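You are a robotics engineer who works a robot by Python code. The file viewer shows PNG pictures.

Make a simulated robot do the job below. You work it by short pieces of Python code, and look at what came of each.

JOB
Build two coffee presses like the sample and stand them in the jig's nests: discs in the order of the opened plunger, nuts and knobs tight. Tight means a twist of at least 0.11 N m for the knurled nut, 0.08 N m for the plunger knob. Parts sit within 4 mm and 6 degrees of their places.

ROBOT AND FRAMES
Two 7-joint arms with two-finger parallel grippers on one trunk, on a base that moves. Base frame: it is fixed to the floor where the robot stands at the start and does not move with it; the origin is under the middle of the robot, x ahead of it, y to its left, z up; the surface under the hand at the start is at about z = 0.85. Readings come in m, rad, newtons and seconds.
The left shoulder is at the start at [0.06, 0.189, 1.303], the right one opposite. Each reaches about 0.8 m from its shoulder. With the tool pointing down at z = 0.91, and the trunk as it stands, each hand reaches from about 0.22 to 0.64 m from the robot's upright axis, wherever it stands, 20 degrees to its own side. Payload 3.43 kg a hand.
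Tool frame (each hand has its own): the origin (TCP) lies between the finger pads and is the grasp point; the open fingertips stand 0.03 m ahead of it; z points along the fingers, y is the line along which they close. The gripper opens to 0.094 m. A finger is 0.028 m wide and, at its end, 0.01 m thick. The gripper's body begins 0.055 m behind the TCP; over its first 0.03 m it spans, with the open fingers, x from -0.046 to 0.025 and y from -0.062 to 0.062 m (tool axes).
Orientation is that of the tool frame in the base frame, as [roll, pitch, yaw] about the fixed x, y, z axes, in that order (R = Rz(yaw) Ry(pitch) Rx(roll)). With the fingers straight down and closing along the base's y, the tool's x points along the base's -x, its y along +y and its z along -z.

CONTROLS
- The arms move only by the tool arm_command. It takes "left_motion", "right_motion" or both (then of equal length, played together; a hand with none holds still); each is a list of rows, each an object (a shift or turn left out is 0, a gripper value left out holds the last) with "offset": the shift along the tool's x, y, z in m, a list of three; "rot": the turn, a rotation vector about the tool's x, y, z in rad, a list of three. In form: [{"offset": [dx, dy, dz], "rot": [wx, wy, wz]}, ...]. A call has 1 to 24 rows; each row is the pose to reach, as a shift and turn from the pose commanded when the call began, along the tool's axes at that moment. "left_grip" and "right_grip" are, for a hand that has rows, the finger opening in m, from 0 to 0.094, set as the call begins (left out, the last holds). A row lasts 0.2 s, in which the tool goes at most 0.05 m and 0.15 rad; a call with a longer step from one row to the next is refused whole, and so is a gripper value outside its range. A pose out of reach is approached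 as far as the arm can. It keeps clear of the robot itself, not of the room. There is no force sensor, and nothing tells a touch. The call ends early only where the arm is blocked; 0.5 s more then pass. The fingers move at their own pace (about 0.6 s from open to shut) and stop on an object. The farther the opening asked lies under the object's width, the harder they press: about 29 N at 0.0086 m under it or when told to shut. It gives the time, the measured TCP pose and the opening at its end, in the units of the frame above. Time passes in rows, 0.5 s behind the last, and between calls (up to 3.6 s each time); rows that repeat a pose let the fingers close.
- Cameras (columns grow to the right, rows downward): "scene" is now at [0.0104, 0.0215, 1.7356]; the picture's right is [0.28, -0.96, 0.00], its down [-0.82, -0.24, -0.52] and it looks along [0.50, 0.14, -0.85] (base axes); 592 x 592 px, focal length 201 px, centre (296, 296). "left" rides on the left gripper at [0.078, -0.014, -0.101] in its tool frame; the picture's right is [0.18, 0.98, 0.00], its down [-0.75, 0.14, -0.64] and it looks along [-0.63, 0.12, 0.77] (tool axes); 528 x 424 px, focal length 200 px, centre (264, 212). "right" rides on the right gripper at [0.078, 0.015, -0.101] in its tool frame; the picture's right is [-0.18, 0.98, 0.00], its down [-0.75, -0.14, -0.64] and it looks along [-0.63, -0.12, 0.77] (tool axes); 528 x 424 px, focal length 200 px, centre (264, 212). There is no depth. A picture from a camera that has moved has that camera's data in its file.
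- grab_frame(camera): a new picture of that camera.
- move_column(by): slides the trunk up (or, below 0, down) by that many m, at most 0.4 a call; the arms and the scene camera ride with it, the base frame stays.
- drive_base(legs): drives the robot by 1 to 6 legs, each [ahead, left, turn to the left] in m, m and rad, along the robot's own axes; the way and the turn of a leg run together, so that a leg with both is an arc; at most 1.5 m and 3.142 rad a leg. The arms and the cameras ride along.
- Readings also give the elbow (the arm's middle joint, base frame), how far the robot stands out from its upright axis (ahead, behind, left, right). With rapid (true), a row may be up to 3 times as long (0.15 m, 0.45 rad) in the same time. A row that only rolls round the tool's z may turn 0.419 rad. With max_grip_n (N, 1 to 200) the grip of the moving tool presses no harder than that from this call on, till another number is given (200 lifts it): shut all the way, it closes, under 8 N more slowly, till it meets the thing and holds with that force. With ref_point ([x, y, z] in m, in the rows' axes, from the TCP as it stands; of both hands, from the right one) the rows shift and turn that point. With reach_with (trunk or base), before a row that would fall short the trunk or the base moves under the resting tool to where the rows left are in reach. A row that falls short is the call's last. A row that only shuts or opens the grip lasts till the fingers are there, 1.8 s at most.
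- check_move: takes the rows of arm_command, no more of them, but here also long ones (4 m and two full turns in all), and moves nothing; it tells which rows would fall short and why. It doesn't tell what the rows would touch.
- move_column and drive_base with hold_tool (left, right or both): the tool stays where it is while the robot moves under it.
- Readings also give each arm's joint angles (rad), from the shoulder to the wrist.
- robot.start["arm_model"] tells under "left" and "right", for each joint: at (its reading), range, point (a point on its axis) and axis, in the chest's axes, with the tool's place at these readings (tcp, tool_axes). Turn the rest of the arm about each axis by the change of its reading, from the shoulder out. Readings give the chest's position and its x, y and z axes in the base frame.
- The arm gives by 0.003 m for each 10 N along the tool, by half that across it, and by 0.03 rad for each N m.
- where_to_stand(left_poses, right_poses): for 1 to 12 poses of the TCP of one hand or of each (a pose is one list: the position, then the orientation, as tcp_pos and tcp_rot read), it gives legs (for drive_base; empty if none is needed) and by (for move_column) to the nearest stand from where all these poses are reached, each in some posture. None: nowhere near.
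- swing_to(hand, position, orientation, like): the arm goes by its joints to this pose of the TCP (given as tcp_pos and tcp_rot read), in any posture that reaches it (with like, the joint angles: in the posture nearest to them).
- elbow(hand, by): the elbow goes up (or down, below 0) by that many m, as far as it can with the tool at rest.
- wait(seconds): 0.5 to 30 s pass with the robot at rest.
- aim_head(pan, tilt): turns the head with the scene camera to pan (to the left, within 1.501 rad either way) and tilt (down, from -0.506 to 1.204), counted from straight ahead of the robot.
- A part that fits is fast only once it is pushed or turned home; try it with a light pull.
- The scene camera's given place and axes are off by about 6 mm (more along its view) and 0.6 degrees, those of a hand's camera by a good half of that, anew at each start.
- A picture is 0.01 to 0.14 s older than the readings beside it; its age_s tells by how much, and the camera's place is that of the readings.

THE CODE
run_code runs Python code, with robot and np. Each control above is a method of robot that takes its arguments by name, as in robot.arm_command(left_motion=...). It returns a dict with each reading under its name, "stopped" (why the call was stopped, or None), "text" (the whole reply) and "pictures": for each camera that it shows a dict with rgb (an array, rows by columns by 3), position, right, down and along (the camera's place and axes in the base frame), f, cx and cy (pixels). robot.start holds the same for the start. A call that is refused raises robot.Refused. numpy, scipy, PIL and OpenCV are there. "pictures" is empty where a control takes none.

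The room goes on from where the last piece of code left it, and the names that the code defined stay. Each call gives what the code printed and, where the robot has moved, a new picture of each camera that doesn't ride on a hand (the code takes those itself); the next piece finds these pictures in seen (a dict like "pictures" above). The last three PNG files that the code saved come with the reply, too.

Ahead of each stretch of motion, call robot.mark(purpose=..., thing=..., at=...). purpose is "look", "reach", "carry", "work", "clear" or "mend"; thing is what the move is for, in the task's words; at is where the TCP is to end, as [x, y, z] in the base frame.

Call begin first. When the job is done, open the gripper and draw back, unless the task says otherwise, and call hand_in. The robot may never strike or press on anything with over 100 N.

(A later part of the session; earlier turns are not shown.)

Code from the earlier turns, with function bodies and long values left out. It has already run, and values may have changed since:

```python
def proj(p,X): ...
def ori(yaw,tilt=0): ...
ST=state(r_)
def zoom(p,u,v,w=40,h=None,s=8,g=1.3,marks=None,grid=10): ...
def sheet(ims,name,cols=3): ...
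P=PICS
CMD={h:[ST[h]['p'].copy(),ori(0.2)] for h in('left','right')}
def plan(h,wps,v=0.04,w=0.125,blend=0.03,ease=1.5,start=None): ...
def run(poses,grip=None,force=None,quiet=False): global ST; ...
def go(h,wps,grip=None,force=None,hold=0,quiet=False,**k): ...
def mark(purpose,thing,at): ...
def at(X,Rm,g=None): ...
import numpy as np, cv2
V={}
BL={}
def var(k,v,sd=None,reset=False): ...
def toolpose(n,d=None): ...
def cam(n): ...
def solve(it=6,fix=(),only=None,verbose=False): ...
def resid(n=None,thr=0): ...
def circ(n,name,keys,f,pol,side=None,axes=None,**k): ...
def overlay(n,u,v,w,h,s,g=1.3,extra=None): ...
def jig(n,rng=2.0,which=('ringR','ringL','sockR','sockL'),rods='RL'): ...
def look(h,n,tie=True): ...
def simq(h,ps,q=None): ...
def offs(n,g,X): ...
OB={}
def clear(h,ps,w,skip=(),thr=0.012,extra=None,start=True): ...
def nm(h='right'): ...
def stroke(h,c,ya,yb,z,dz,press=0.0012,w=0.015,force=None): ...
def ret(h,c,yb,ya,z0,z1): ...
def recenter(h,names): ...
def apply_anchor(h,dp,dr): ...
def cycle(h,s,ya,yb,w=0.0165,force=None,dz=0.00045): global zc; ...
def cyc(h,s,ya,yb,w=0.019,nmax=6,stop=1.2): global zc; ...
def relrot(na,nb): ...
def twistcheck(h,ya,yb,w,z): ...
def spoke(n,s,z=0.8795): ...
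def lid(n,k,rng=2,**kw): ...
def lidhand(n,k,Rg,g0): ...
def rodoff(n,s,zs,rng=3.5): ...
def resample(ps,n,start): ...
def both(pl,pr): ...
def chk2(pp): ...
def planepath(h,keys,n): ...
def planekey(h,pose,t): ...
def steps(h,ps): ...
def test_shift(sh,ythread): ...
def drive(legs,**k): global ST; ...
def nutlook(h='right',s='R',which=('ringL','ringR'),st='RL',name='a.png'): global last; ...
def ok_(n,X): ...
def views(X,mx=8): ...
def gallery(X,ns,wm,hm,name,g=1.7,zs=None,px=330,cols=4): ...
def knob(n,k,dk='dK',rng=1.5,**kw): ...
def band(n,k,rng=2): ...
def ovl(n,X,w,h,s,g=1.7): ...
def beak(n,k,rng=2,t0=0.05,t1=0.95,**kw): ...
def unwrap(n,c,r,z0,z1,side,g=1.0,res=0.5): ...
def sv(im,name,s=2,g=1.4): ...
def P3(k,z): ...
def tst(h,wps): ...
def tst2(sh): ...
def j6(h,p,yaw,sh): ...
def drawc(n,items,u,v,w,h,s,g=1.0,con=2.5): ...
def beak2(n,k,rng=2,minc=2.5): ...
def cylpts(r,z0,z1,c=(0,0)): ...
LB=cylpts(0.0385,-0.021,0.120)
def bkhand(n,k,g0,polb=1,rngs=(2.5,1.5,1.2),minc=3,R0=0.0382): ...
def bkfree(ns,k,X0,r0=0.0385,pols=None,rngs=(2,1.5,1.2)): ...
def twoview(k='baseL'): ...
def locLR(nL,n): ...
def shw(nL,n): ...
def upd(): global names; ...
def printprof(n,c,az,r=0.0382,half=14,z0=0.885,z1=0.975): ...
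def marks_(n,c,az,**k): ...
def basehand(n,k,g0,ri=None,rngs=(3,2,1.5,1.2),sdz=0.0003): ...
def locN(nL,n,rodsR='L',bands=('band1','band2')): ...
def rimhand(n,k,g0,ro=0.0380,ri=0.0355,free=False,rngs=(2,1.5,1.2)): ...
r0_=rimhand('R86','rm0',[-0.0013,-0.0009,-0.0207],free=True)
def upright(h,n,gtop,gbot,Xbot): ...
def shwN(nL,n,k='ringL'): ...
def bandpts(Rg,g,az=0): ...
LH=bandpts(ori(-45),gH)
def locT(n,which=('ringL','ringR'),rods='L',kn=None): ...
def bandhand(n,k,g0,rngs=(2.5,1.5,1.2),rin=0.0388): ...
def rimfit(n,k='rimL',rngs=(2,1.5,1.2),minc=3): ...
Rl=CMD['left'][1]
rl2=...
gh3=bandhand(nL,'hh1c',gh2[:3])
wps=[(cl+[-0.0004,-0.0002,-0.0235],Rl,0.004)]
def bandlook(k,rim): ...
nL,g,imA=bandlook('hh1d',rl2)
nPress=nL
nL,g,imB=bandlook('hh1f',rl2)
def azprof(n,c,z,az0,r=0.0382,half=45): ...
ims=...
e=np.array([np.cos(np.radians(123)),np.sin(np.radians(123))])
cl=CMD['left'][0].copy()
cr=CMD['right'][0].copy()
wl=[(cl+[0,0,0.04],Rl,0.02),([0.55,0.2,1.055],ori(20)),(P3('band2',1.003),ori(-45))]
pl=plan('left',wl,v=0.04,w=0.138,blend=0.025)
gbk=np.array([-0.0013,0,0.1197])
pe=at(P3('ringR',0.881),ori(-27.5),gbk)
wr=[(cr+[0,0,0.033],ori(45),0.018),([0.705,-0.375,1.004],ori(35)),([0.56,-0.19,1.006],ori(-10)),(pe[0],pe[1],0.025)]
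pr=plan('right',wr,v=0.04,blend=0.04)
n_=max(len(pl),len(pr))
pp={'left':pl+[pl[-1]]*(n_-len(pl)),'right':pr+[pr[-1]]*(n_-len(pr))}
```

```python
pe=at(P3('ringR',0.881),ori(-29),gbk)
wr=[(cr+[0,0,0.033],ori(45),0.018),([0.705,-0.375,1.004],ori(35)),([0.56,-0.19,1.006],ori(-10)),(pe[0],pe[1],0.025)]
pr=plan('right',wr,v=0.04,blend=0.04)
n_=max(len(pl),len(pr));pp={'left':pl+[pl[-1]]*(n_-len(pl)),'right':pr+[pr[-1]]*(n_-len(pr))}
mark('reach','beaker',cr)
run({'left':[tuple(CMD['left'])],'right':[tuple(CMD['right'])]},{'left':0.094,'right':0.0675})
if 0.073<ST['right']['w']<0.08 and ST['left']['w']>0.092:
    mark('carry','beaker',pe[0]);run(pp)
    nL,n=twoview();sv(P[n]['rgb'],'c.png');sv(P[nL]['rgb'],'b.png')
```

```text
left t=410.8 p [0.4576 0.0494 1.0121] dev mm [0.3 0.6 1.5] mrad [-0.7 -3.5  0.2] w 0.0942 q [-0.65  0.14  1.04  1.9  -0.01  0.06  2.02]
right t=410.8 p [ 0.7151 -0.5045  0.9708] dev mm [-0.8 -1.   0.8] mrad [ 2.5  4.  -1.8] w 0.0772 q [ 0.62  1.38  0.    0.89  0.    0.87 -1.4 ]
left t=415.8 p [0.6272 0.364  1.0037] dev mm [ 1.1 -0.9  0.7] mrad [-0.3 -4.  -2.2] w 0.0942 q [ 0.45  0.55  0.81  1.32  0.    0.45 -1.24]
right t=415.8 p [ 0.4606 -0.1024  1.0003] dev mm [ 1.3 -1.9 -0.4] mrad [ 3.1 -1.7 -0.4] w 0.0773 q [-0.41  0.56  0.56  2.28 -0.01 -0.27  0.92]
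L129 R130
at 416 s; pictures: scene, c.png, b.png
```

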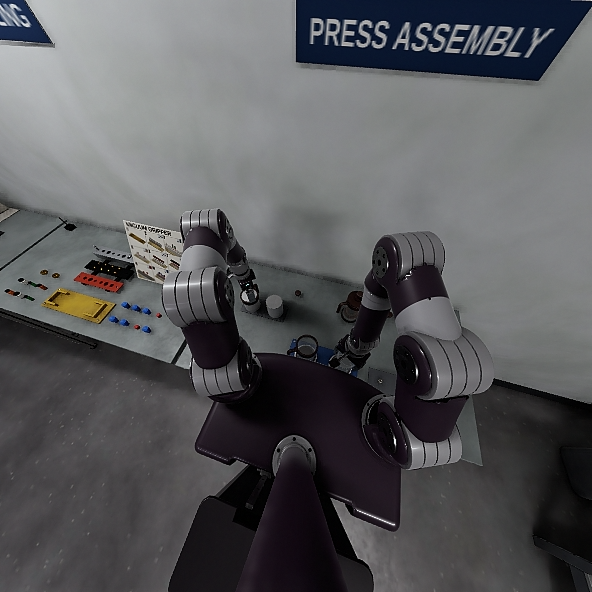

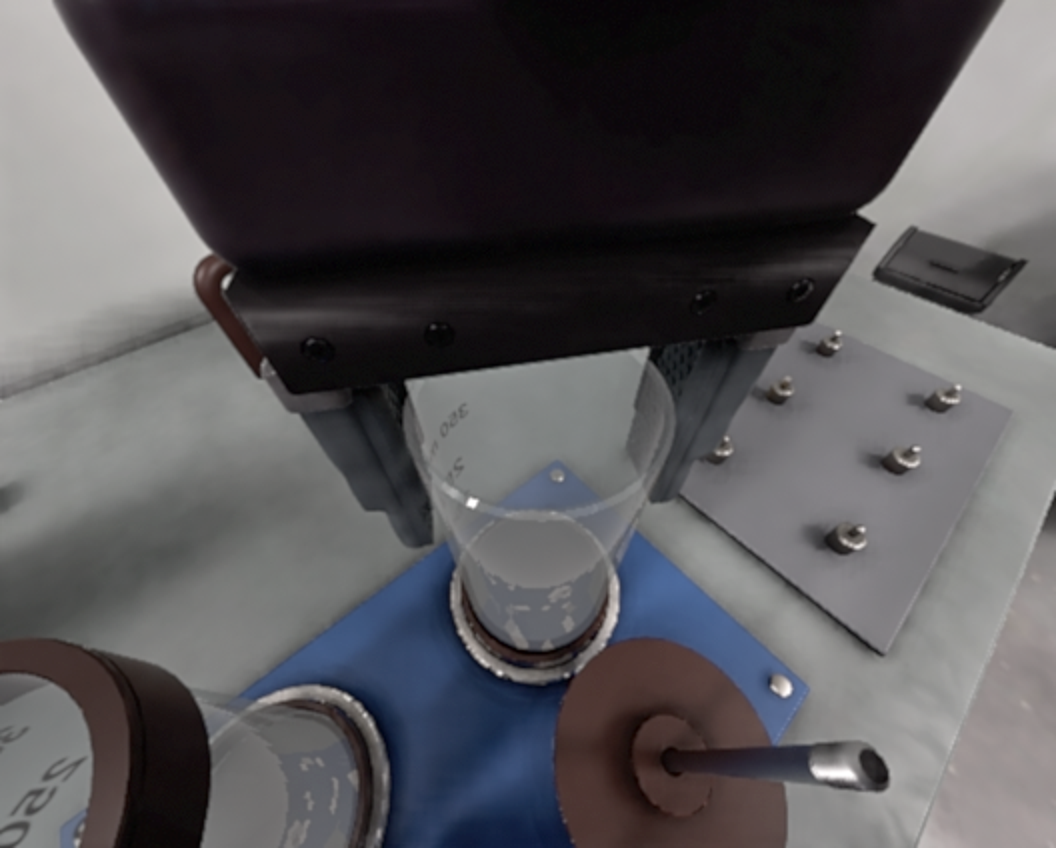

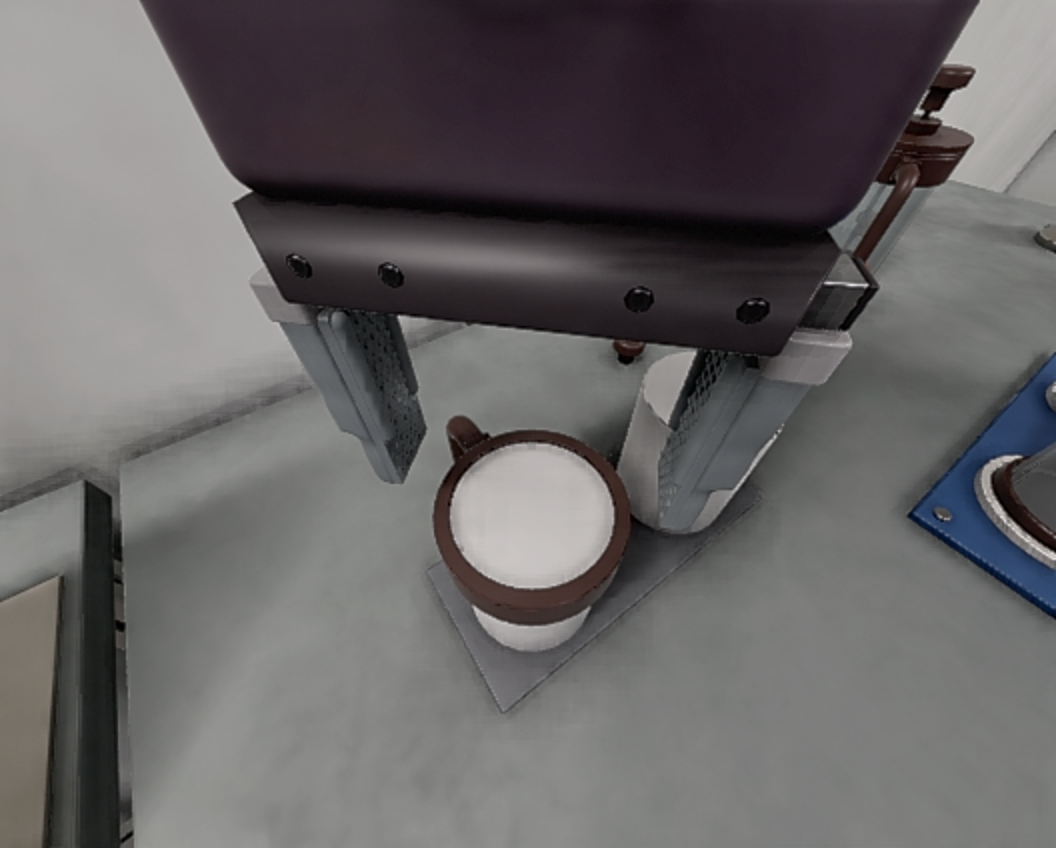

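```python
locT(n,rods='R');resid(n)
gb=bkhand(n,'hb2a',[-0.0013,-0.0005,0.1197],polb=1,R0=0.0378);gt=rimhand(n,'rm'+n,[-0.0013,0,-0.0207],r0_[3],r0_[4])
# base centre in its ring, from its dark outer near edge and top
var('bsR',V['ringR'].copy(),0.001,reset=True)
d=offs(n,gb[:3],P3('ringR',0.873));t,Rt=toolpose(n);Xb=t+Rt@gb[:3]
for rng in(3,2,1.5): band(nL,'band2',rng);jig(nL,rng,which=('ringL',),rods='');solve(4,only=['d_'+nL])
dL=offs(nL,np.zeros(3),P3('band2',1.003))
it=[(Xb,0.0378,(255,0,0)),(P3('ringR',0.8737),0.0415,(0,255,0)),(P3('ringR',0.8646),0.0477,(255,255,0))]
u=proj(cam(n),P3('ringR',0.873));sheet([drawc(n,it,u[0],u[1],110,110,8,con=1.6),ovl(n,P3('ringR',0.873),110,110,8)],'a.png',2)
```

```text
('R130', 'cmd', 'c') 6 rms 0.92 [ 0.9 -0.7 -0.1  1.9  0.4 -0.1]
('R130', 'ringLo', 'e') 24 rms 1.19 
('R130', 'ringRo', 'e') 42 rms 1.44 
('R130', 'rodR1', 'e') 30 rms 0.94 
('R130', 'rodR-1', 'e') 11 rms 1.23 
hb2a [ -1.5  -0.5 119.8  -1.9   0.1] +- [0.1 0.2 0.5 9.9 5. ]
rmR130 [ -1.1   0.3 -20.6  37.8  36.4] +- [0.1 0.1 0.2 0.  0. ]
part-target mm [ 0.77 -1.34  8.38]  true-cmd mm [ 0.85 -0.77  0.48] mrad [4.6 0.7 0.8]
part-target mm [ 1.03 -1.22  0.23]  true-cmd mm [ 1.03 -1.22  0.23] mrad [ 1.  -2.8 -0.5]
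at 416 s; pictures: a.png
```

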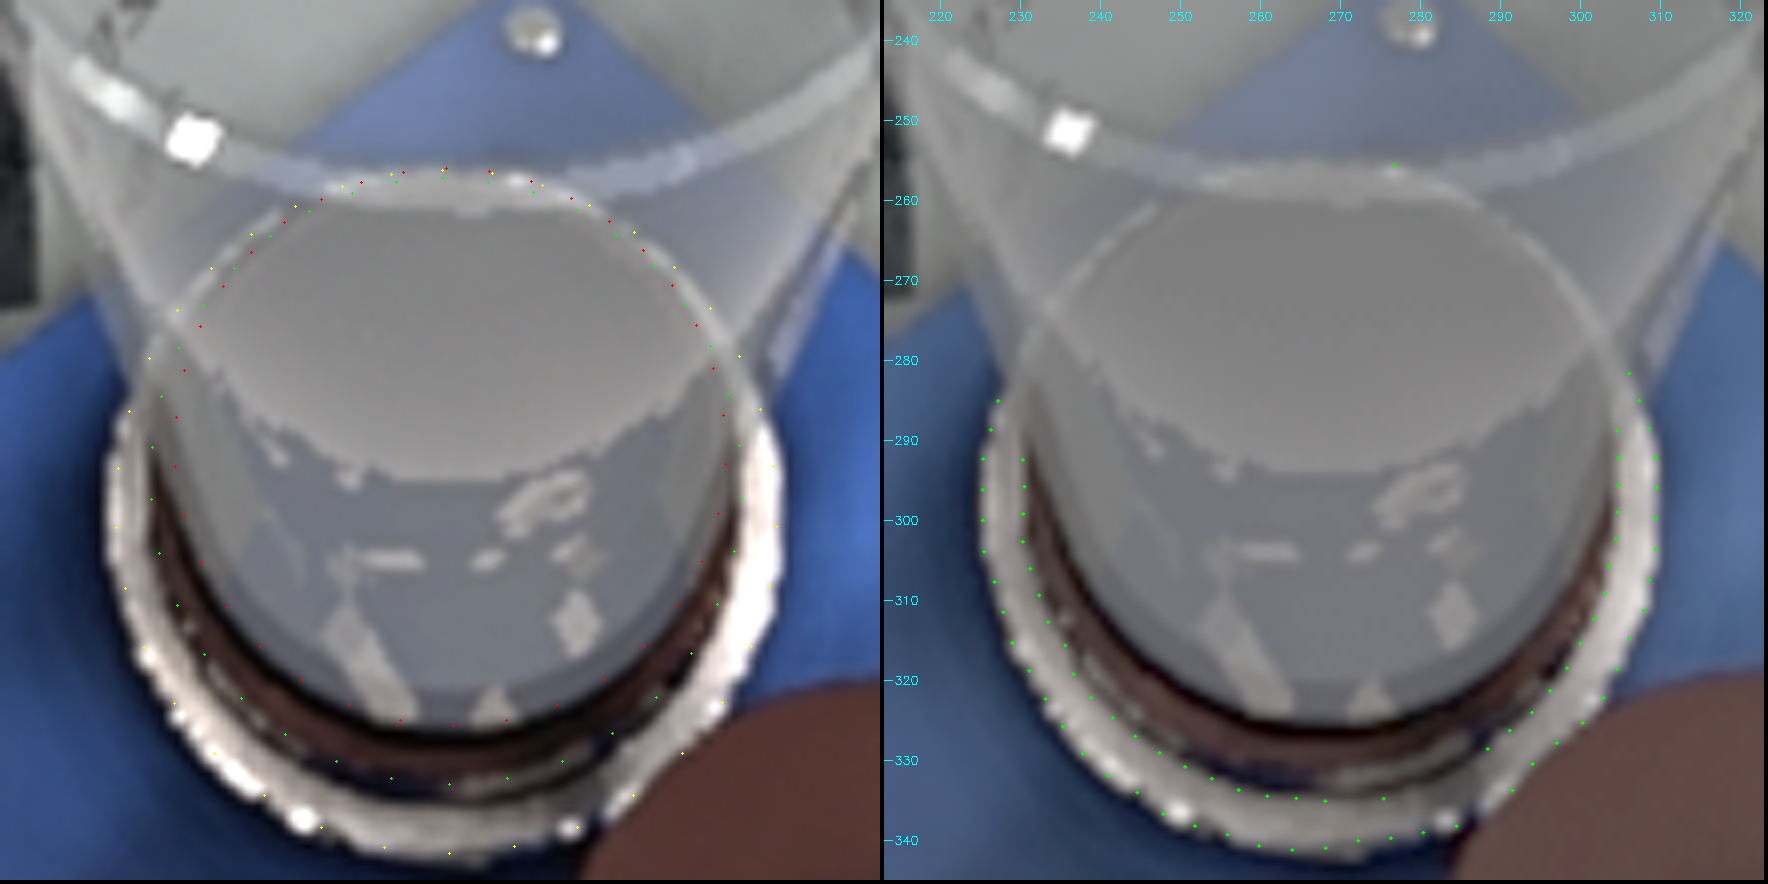

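```python
cr=CMD['right'][0].copy();Rr=CMD['right'][1];cl=CMD['left'][0].copy();Rl=CMD['left'][1]
pr=plan('right',[(cr+[0.0002,0.0005,-0.005],Rr,0.005),(cr+[0.0002,0.0005,-0.014],Rr,0.0035)],blend=0)
tl=np.r_[cl[:2]-dL[:2]*0.8,0.959];pl=plan('left',[(np.r_[tl[:2],0.99],Rl,0.01),(tl,Rl,0.01)],blend=0)
mark('carry','beaker',cr-[0,0,0.019]);run(both(pl,pr))
nL,n=twoview();locT(n,rods='R');d=offs(n,gb[:3],P3('ringR',0.859))
for rng in(3,2,1.5): band(nL,'band2',rng);jig(nL,rng,which=('ringL',),rods='');solve(4,only=['d_'+nL])
dL=offs(nL,np.zeros(3),P3('band2',0.96));print(np.round(Rl.T@dL*1e3,1))
it=[(P3('ringR',0.8737),0.0415,(0,255,0)),(P3('ringR',0.8646),0.0477,(255,255,0))]
u=proj(cam(n),P3('ringR',0.873));uL=proj(cam(nL),P3('band2',0.94));sheet([drawc(n,it,u[0],u[1],110,110,7,con=1.6),zoom(P[nL],uL[0],uL[1],170,150,5)],'a.png',2)
```

```text
left t=417.5 p [0.6267 0.3643 0.9604] dev mm [ 1.4 -1.6  1.4] mrad [-1.7 -2.5 -0.2] w 0.0942 q [ 0.45  0.68  0.83  1.25  0.    0.38 -1.24]
right t=417.5 p [ 0.4601 -0.1002  0.9874] dev mm [ 0.5 -0.2  0.7] mrad [ 3.1 -1.7  1.6] w 0.0773 q [-0.42  0.61  0.58  2.24 -0.   -0.3   0.93]
L131 R132
part-target mm [0.75 0.47 9.06]  true-cmd mm [0.63 0.54 1.16] mrad [ 3.  -1.1  2.1]
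part-target mm [ 0.01 -0.5  -0.37]  true-cmd mm [ 0.83 -1.48  0.63] mrad [ 0.5 -2.7 -0.4]
[-0.4 -0.4  0.4]
at 417 s; pictures: scene, a.png
```

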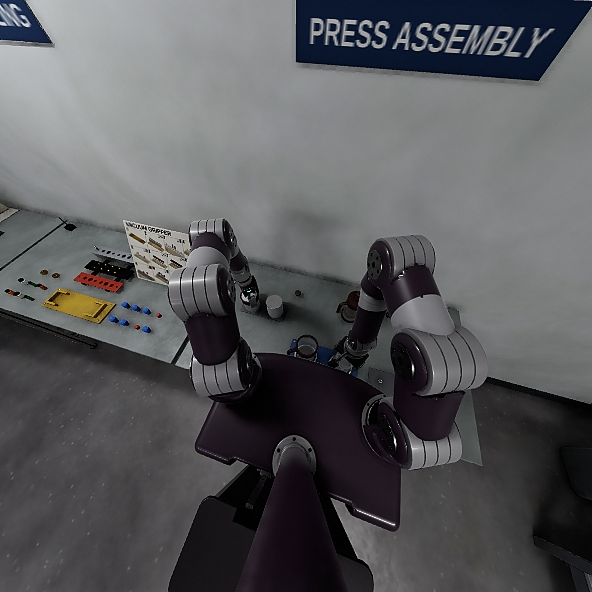

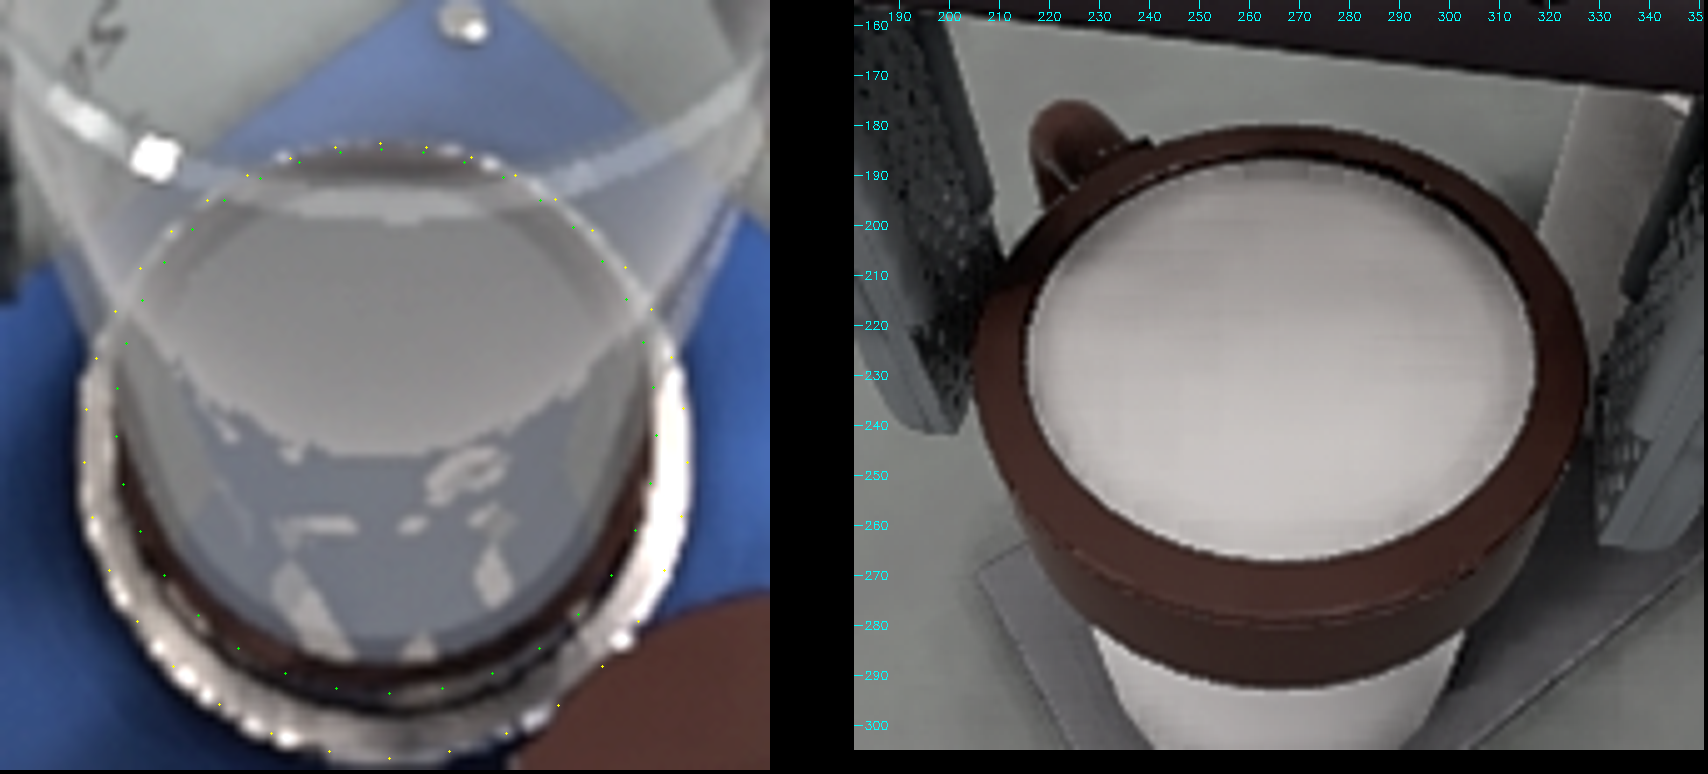

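```python
cr=CMD['right'][0].copy()
mark('carry','beaker',cr-[0,0,0.006]);go('right',[(cr+[-0.0002,-0.0003,-0.0085],Rr,0.0035)],blend=0)
n=nm();look('right',n);print(n);locT(n,rods='R');d=offs(n,gb[:3],P3('ringR',0.859))
u=proj(cam(n),P3('ringR',0.873));sheet([drawc(n,it,u[0],u[1],110,110,7,con=1.6)],'a.png',1)
cr=CMD['right'][0].copy();cl=CMD['left'][0].copy()
OB['bkR']=(V['ringR'][0],V['ringR'][1],0.0385,1.003);OB.pop('band2',None);OB.pop('band2H',None);OB['hold2']=(V['band2'][0],V['band2'][1],0.038,0.949)
wr=[(np.r_[cr[:2],1.05],Rr,0.025),([0.58,-0.19,1.05],ori(-20)),([0.73,-0.27,0.98],ori(-8)),(P3('knobR',0.925),ori(-5),0.03)]
pr=plan('right',wr,v=0.04,blend=0.03);clear('right',pr,0.094,thr=0.03)
peL=at(P3('ringR',1.003+0.0232+0.008),ori(78),np.array([0.0003,0,0.008]))
wl=[(cl+[0,0,0.03],ori(-45),0.014),(np.r_[cl[:2]+[-0.004,-0.004],1.062],ori(-38),0.035),([0.575,0.15,1.075],ori(10)),([0.555,-0.04,1.065],ori(62)),([0.50,-0.095,1.05],ori(76)),(peL[0],peL[1],0.025)]
pl=plan('left',wl,v=0.04,w=0.138,blend=0.025)
clear('left',pl[3:],0.083,thr=0.03,extra=LH,start=False)
n_=max(len(pl),len(pr));pp={'left':pl+[pl[-1]]*(n_-len(pl)),'right':pr+[pr[-1]]*(n_-len(pr))};print(len(pl),len(pr))
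print('hand distance',np.round([np.linalg.norm((a[0]-b[0])[:2]) for a,b in zip(pp['left'],pp['right'])],3));ok=chk2(pp)
print(np.round(np.array(simq('left',pl))[::2,:7],2).T)
```

```text
right t=418.5 p [ 0.4605 -0.1001  0.9824] dev mm [1.2 0.1 4.2] mrad [ 0.3 -4.8  0.6] w 0.0772 q [-0.41  0.63  0.59  2.23  0.   -0.31  0.92]
R133
part-target mm [ 1.39 -0.19  4.16]  true-cmd mm [1.48 0.18 4.76] mrad [ 1.  -3.4  2. ]
clear: {'finger-bkR': (np.float64(8.3), 0), 'finger-sample': (np.float64(28.4), 9)}
clear: {'load-hold2': (np.float64(21.6), 0), 'load-hold1': (np.float64(25.6), 4), 'load-bkL': (np.float64(14.6), 14), 'load-bkR': (np.float64(7.6), 17), 'finger-bkR': (np.float64(9.7), 17), 'finger-rodR': (np.float64(28.4), 17)}
22 15
hand distance [0.495 0.495 0.495 0.497 0.502 0.488 0.472 0.455 0.44  0.428 0.419 0.418 0.408 0.396 0.377 0.354 0.333 0.319 0.318 0.328 0.345 0.351]
22 every row is in reach
[[ 0.45  0.45  0.43  0.28  0.08 -0.14 -0.32 -0.49 -0.64 -0.82 -0.97]
 [ 0.68  0.58  0.39  0.26  0.17  0.13  0.15  0.21  0.29  0.34  0.33]
 [ 0.82  0.82  0.79  0.85  0.89  0.9   0.89  0.87  0.84  0.83  0.86]
 [ 1.25  1.31  1.43  1.57  1.67  1.72  1.7   1.63  1.54  1.49  1.52]
 [ 0.    0.    0.    0.    0.    0.    0.    0.    0.    0.    0.  ]
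 [ 0.39  0.44  0.52  0.46  0.41  0.4   0.4   0.43  0.48  0.48  0.42]
 [-1.24 -1.22 -1.09 -0.66 -0.19  0.3   0.76  1.2   1.62  2.06  2.33]]
at 419 s; pictures: scene, a.png
```

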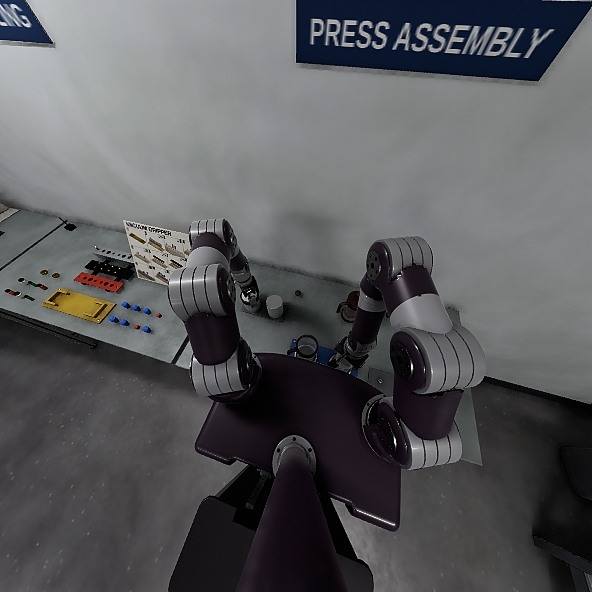

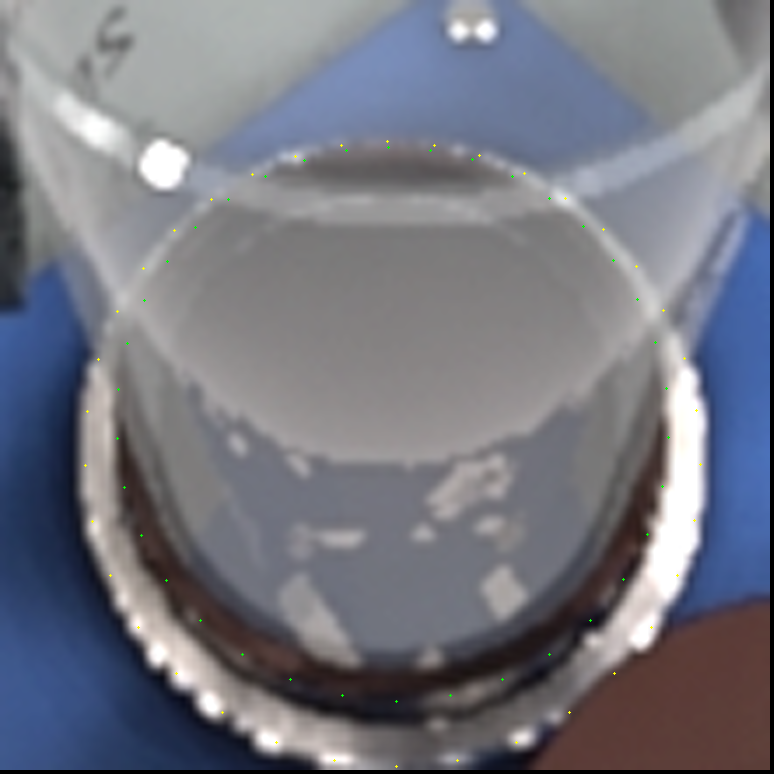

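```python
wl=[(cl+[0,0,0.03],ori(-45),0.014),(np.r_[cl[:2]+[-0.004,-0.004],1.062],ori(-38),0.035),([0.58,0.14,1.072],ori(10)),([0.562,-0.062,1.065],ori(62)),([0.50,-0.102,1.05],ori(76)),(peL[0],peL[1],0.025)]
pl=plan('left',wl,v=0.04,w=0.138,blend=0.025)
m=clear('left',pl[3:],0.083,thr=0.03,extra=LH,start=False)
n_=max(len(pl),len(pr));pp={'left':pl+[pl[-1]]*(n_-len(pl)),'right':pr+[pr[-1]]*(n_-len(pr))}
if m>0.005 and chk2(pp):
    mark('reach','band with handle',cl)
    run({'left':[tuple(CMD['left'])],'right':[tuple(CMD['right'])]},{'left':0.075,'right':0.094})
    if 0.08<ST['left']['w']<0.088 and ST['right']['w']>0.092:
        mark('carry','band with handle',peL[0]);run(pp)
        nL,n=twoview();sv(P[n]['rgb'],'c.png');sv(P[nL]['rgb'],'b.png')
```

```text
clear: {'load-hold2': (np.float64(21.7), 0), 'load-hold1': (np.float64(23.7), 4), 'finger-bkR': (np.float64(9.7), 17), 'load-bkR': (np.float64(7.6), 17), 'load-bkL': (np.float64(28.2), 14), 'finger-rodR': (np.float64(28.4), 17)}
22 every row is in reach
left t=419.1 p [0.6271 0.3639 0.96  ] dev mm [ 1.8 -1.9  1. ] mrad [-1.8  0.4 -0.2] w 0.083 q [ 0.45  0.68  0.83  1.25  0.01  0.38 -1.24]
right t=419.1 p [ 0.4609 -0.1022  0.9788] dev mm [ 1.6 -1.9  0.6] mrad [ 0.8 -3.9 -1.4] w 0.0941 q [-0.41  0.64  0.59  2.22 -0.   -0.32  0.92]
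left t=424.7 p [ 0.461  -0.1032  1.0421] dev mm [ 0.4 -2.4 -0.1] mrad [ 2.9  4.1 -1.8] w 0.0829 q [-1.    0.32  0.84  1.57  0.    0.41  2.35]
right t=424.7 p [ 0.7618 -0.284   0.9278] dev mm [ 1.  -0.8  2.8] mrad [ 6.7  0.4 -0.1] w 0.0941 q [ 0.2   1.31  0.09  1.12  0.01  0.62 -0.12]
L134 R135
at 425 s; pictures: scene, c.png, b.png
```

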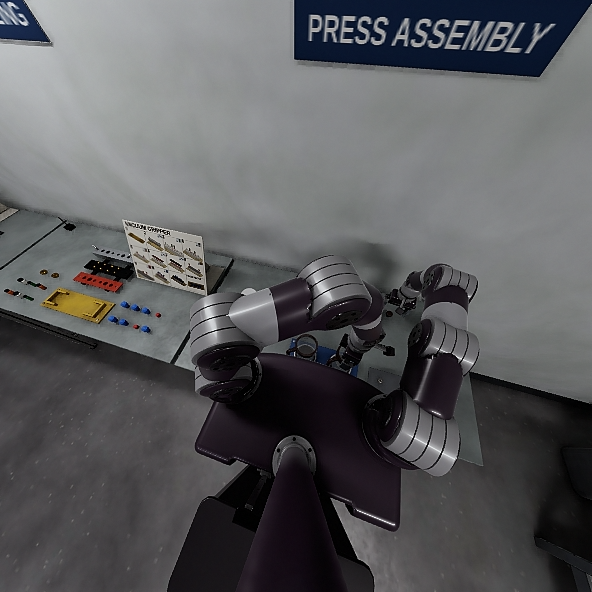

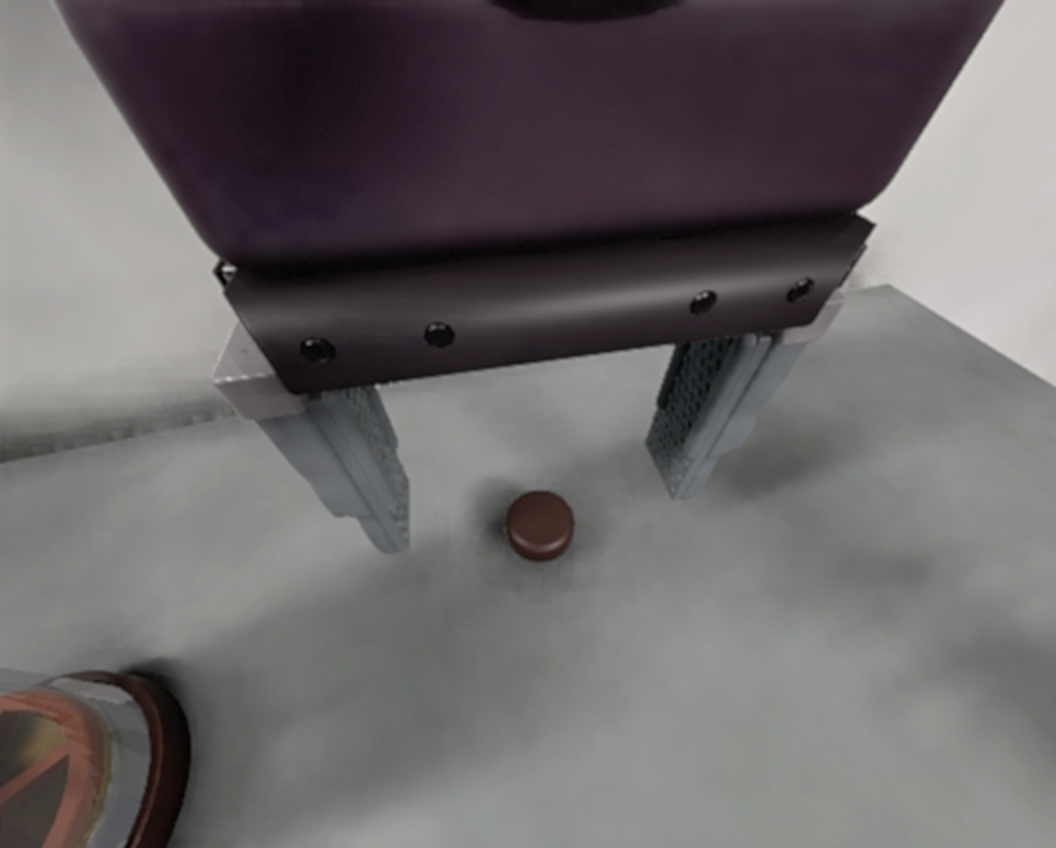

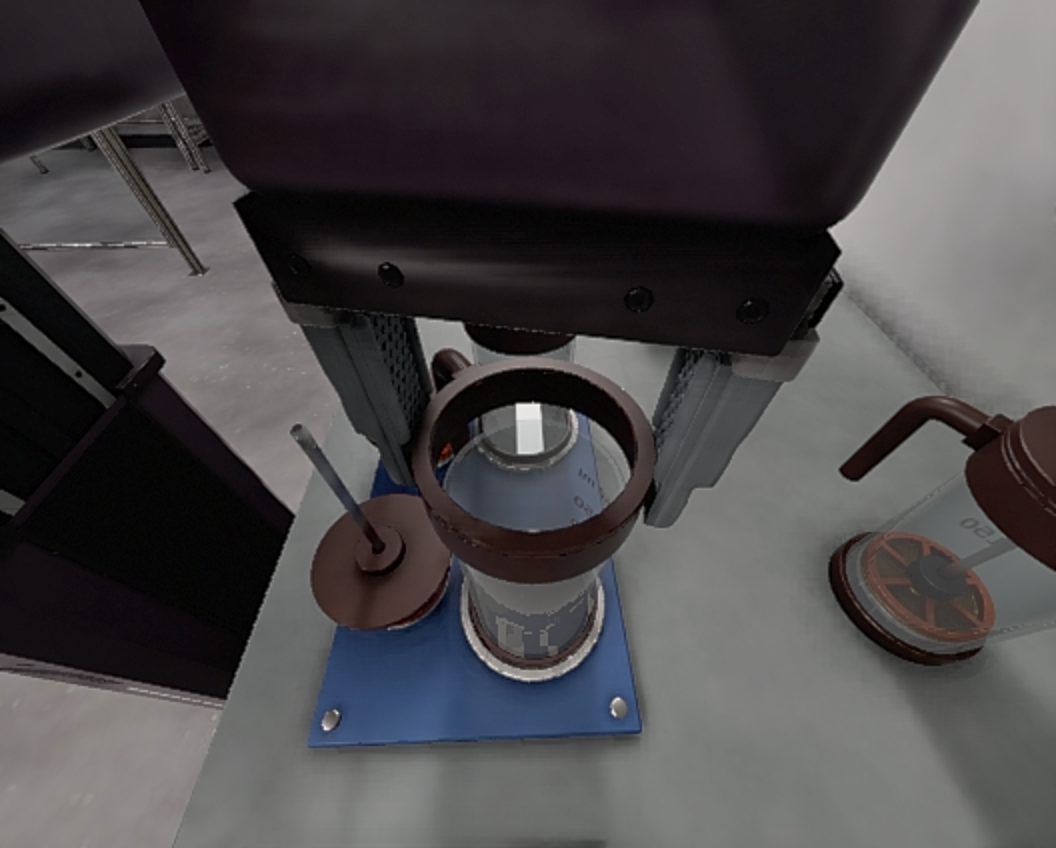

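```python
def locR(n):
    for rng in(3,2,1.5):
        jig(n,rng,which=('ringR',),rods='R');BL.pop((n,'ringRi','e'),None)
        circ(n,'smpb',['smp','dB2'],lambda c,d:([c[0],c[1],d[0]-d[1]],d[2]),-1,'near',rng=rng,minc=8)
        solve(4,only=['d_'+n])
locR(nL);resid(nL)
gh=bandhand(nL,'hh2',[0.0003,0,0.008])
var('rimR',np.r_[V['ringR']+[0.001,-0.0003],1.0022,0.038],[0.0012,0.0012,0.0005,0.0002],reset=True)
u=proj(cam(nL),np.r_[V['ringR'],1.01])
sheet([overlay(nL+'h',u[0],u[1],150,150,6,1.7),drawc(nL,[(V['rimR'][:3].copy(),0.038,(255,0,0))],u[0],u[1],150,150,6,con=2)],'a.png',2)
d=offs(nL,gh[:3]+[0,0,0.0232],V['rimR'][:3])
for rng in(2.5,2,1.5): knob(n,'knobR',rng=rng);circ(n,'smpb',['smp','dB2'],lambda c,d:([c[0],c[1],d[0]-d[1]],d[2]),-1,'near',rng=rng,minc=8);solve(4,only=['d_'+n])
dR=offs(n,np.zeros(3),P3('knobR',0.925));resid(n)
```

```text
('L134', 'cmd', 'c') 6 rms 0.71 [-0.5 -0.  -0.1  0.9  1.4 -0.3]
('L134', 'ringRo', 'e') 44 rms 0.97 
('L134', 'rodR1', 'e') 24 rms 0.56 
('L134', 'rodR-1', 'e') 30 rms 0.59 
('L134', 'smpb', 'e') 32 rms 0.29 
hh2 [ 0.3 -0.1  6.2  0.4  2.3 37.8] +- [0.1 0.1 0.2 2.9 2.8 0.2]
('L134h', 'ln', 'e') 18 rms 0.54 
('L134h', 'bn', 'e') 21 rms 0.34 
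('L134h', 'tf', 'e') 9 rms 0.60 
('L134h', 'bi', 'e') 25 rms 0.50 
part-target mm [-1.24 -0.39 10.75]  true-cmd mm [-0.36 -0.7   0.15] mrad [ 2.1  3.7 -1.4]
part-target mm [1.23 0.6  1.55]  true-cmd mm [1.23 0.6  1.55] mrad [ 4.6 -0.4  2. ]
('R135', 'cmd', 'c') 6 rms 0.95 [0.9 0.8 0.4 1.9 0.1 0.3]
('R135', 'knobRc1', 'e') 34 rms 0.39 
('R135', 'knobRc-1', 'e') 40 rms 0.25 
('R135', 'knobRs1', 'e') 34 rms 1.64 
('R135', 'knobRs-1', 'e') 28 rms 1.70 
('R135', 'knobRt', 'e') 39 rms 1.05 
('R135', 'smpb', 'e') 12 rms 0.23
at 425 s; pictures: a.png
```

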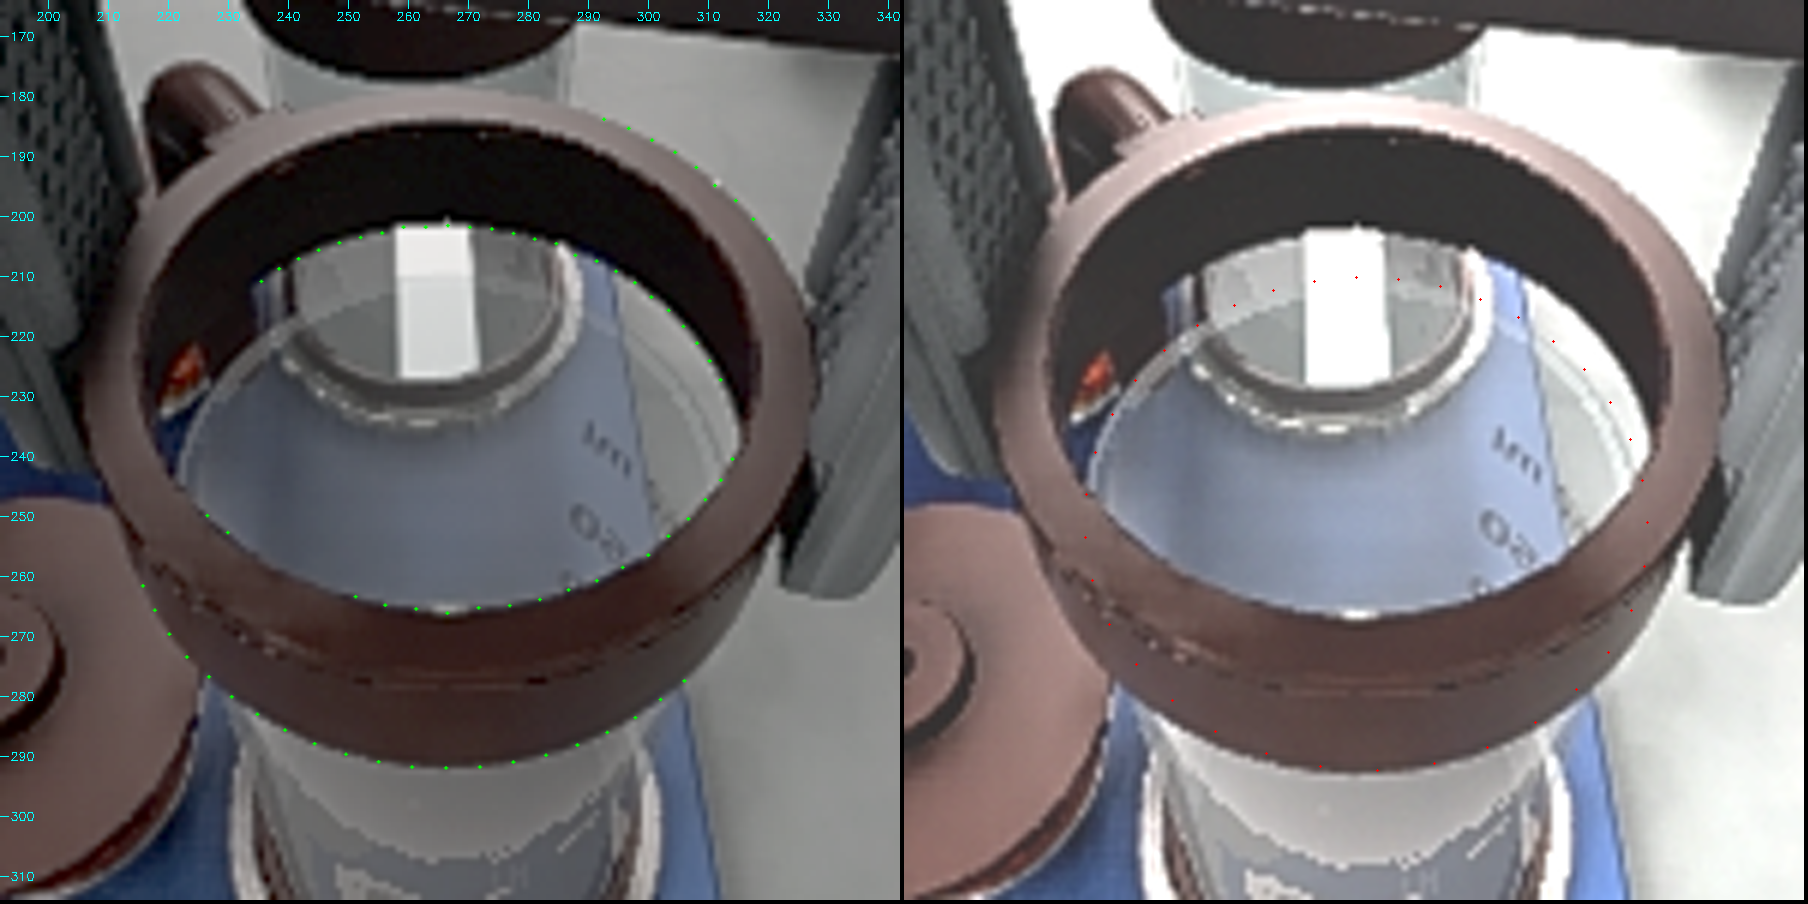

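```python
cl=CMD['left'][0].copy();Rl=CMD['left'][1];cr=CMD['right'][0].copy();Rr=CMD['right'][1]
pl=plan('left',[(cl+[0.0008,0.0002,-0.0078],Rl,0.003)],blend=0)
pr=plan('right',[(np.r_[cr[:2]-dR[:2]*0.7,0.888],Rr,0.012)],blend=0)
mark('carry','band with handle',cl-[0,0,0.031]);run(both(pl,pr),{'right':0.05})
nL,n=twoview();locR(nL);gh2=bandhand(nL,'hh2b',gh[:3]);d=offs(nL,gh2[:3]+[0,0,0.0232],V['rimR'][:3])
for rng in(2.5,2,1.5): knob(n,'knobR',rng=rng);circ(n,'smpb',['smp','dB2'],lambda c,d:([c[0],c[1],d[0]-d[1]],d[2]),-1,'near',rng=rng,minc=8);solve(4,only=['d_'+n])
dR=offs(n,np.zeros(3),P3('knobR',0.888));print(np.round(Rr.T@dR*1e3,1));nKR=n
u=proj(cam(nL),np.r_[V['ringR'],1.01]);sheet([drawc(nL,[(V['rimR'][:3].copy(),0.038,(255,0,0))],u[0],u[1],150,150,6,con=2),ovl(n,P3('knobR',0.868),100,100,9)],'a.png',2)
```

```text
left t=426.2 p [ 0.4607 -0.1018  1.0361] dev mm [-0.6 -1.2  1.7] mrad [ 2.9  4.1 -1.8] w 0.0829 q [-0.99  0.34  0.85  1.56  0.    0.4   2.35]
right t=426.2 p [ 0.7606 -0.2859  0.8888] dev mm [ 0.7 -2.3  0.8] mrad [ 1.6 -0.1  3.9] w 0.0497 q [ 0.2   1.42  0.09  1.03  0.    0.6  -0.11]
L136 R137
hh2b [ 0.3 -0.1  5.9  3.2  2.  37.7] +- [0.1 0.1 0.2 3.1 2.9 0.2]
('L136h', 'ln', 'e') 19 rms 1.11 
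('L136h', 'bn', 'e') 21 rms 0.38 
('L136h', 'tf', 'e') 10 rms 0.37 
('L136h', 'bi', 'e') 25 rms 1.30 
part-target mm [0.21 0.04 3.34]  true-cmd mm [ 0.29 -0.39  0.21] mrad [ 2.4  3.4 -2.1]
part-target mm [-0.57 -1.2   1.58]  true-cmd mm [ 0.29 -0.78  1.58] mrad [1.9 1.3 3.1]
[ 0.5 -1.2 -1.6]
at 426 s; pictures: scene, a.png
```

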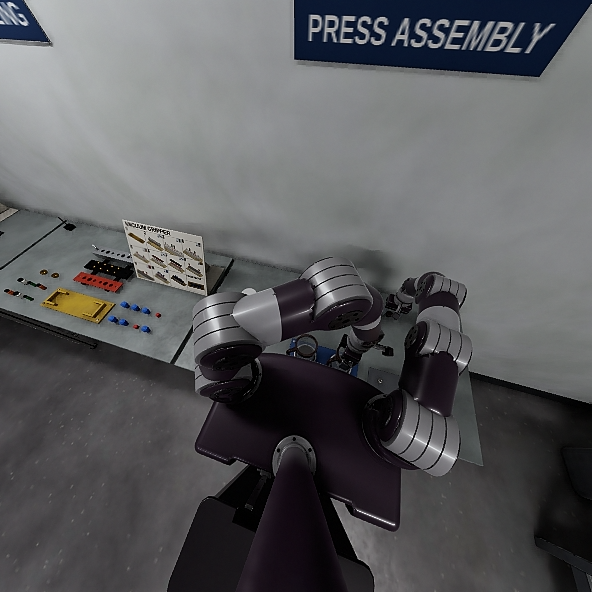

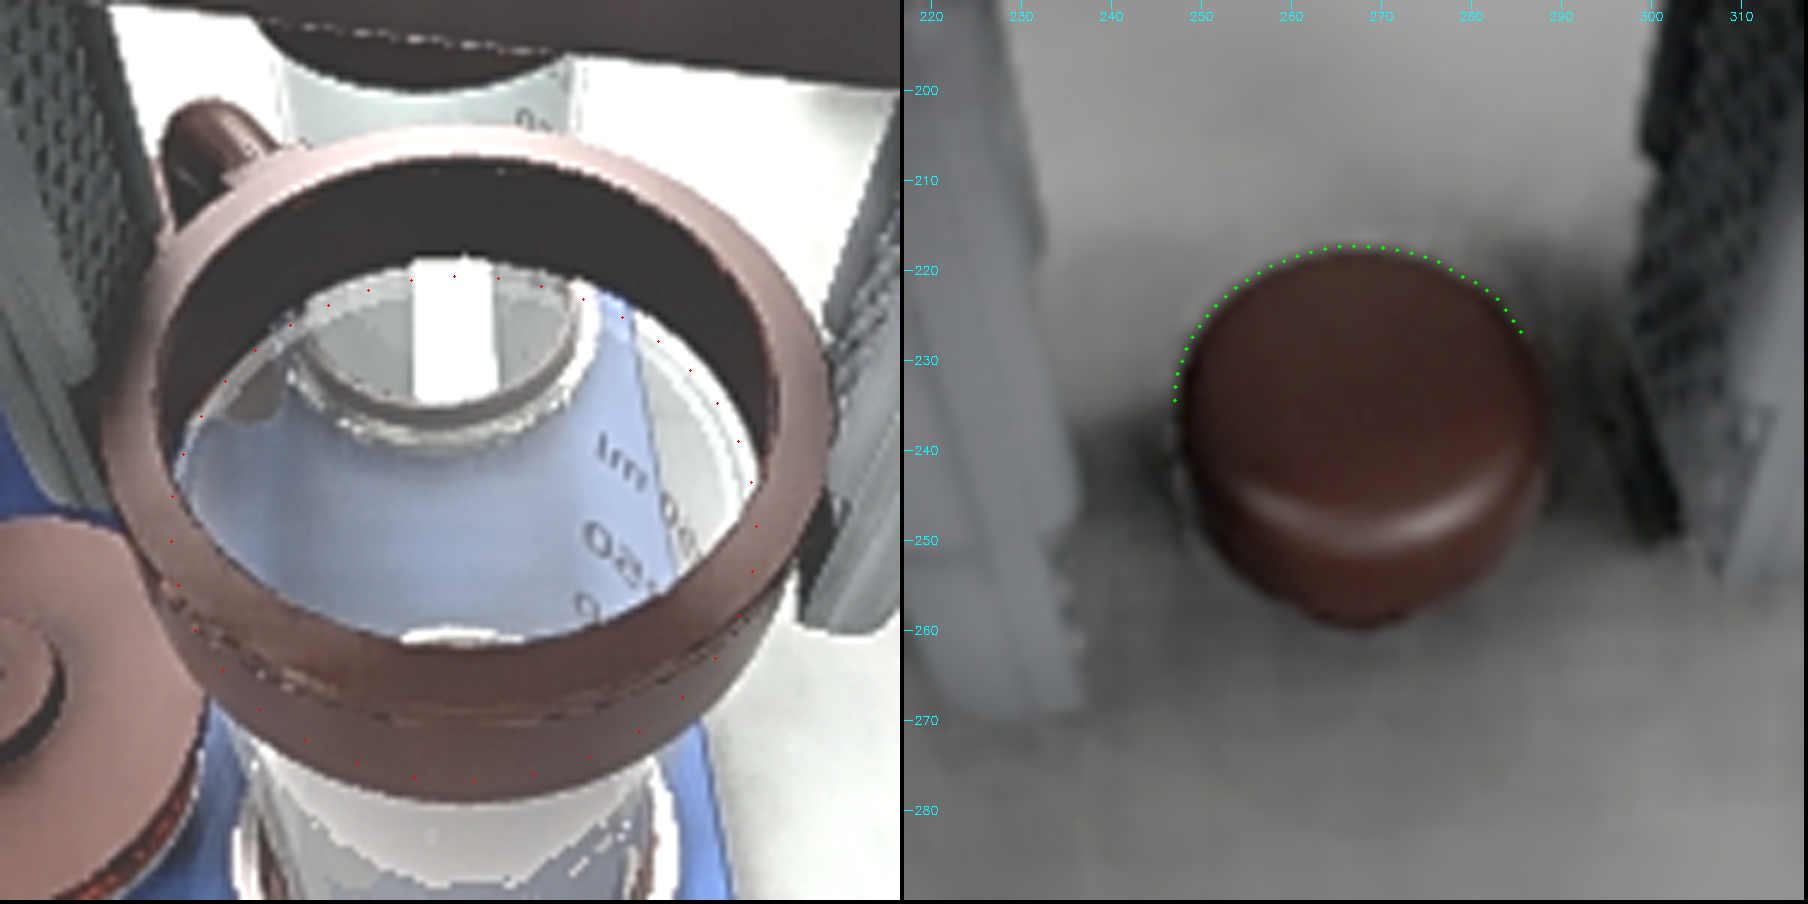

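```python
cl=CMD['left'][0].copy();cr=CMD['right'][0].copy()
pl=plan('left',[(cl+[-0.0002,0,-0.009],Rl,0.003)],blend=0)
pr=plan('right',[(cr+[0.0005,0.0011,-0.001],Rr,0.001)],blend=0)
run(both(pl,pr))
nL,n=twoview();locR(nL);gh3=bandhand(nL,'hh2c',gh2[:3]);d=offs(nL,gh3[:3]+[0,0,0.0232],V['rimR'][:3])
for rng in(2.5,2,1.5): knob(n,'knobR',rng=rng);circ(n,'smpb',['smp','dB2'],lambda c,d:([c[0],c[1],d[0]-d[1]],d[2]),-1,'near',rng=rng,minc=8);solve(4,only=['d_'+n])
dR=offs(n,np.zeros(3),P3('knobR',0.888));print(np.round(Rr.T@dR*1e3,1));nKR=n
u=proj(cam(nL),np.r_[V['ringR'],1.01]);sheet([drawc(nL,[(V['rimR'][:3].copy(),0.038,(255,0,0))],u[0],u[1],150,150,6,con=2),ovl(n,P3('knobR',0.868),100,100,9)],'a.png',2)
```

```text
left t=427.4 p [ 0.4626 -0.1013  1.0269] dev mm [ 1.5 -0.7  1.5] mrad [ 2.9  4.1 -1.8] w 0.0829 q [-0.99  0.36  0.86  1.54  0.    0.38  2.35]
right t=427.4 p [ 0.7608 -0.2835  0.889 ] dev mm [ 0.3 -1.   2. ] mrad [ 1.6 -0.1  3.9] w 0.0497 q [ 0.19  1.43  0.09  1.03  0.    0.6  -0.11]
L138 R139
hh2c [ 0.4 -0.1  6.   1.7  3.2 37.6] +- [0.1 0.1 0.2 3.2 3.  0.2]
('L138h', 'ln', 'e') 19 rms 1.05 
('L138h', 'bn', 'e') 20 rms 0.32 
('L138h', 'tf', 'e') 8 rms 0.28 
('L138h', 'bi', 'e') 23 rms 0.49 
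part-target mm [-0.02  0.16 -5.07]  true-cmd mm [ 0.26 -0.25  0.93] mrad [ 1.5  2.8 -1.4]
part-target mm [-0.2   0.76  0.54]  true-cmd mm [0.16 0.08 1.54] mrad [1.2 0.1 3.1]
[ 0.3  0.7 -0.5]
at 427 s; pictures: scene, a.png
```

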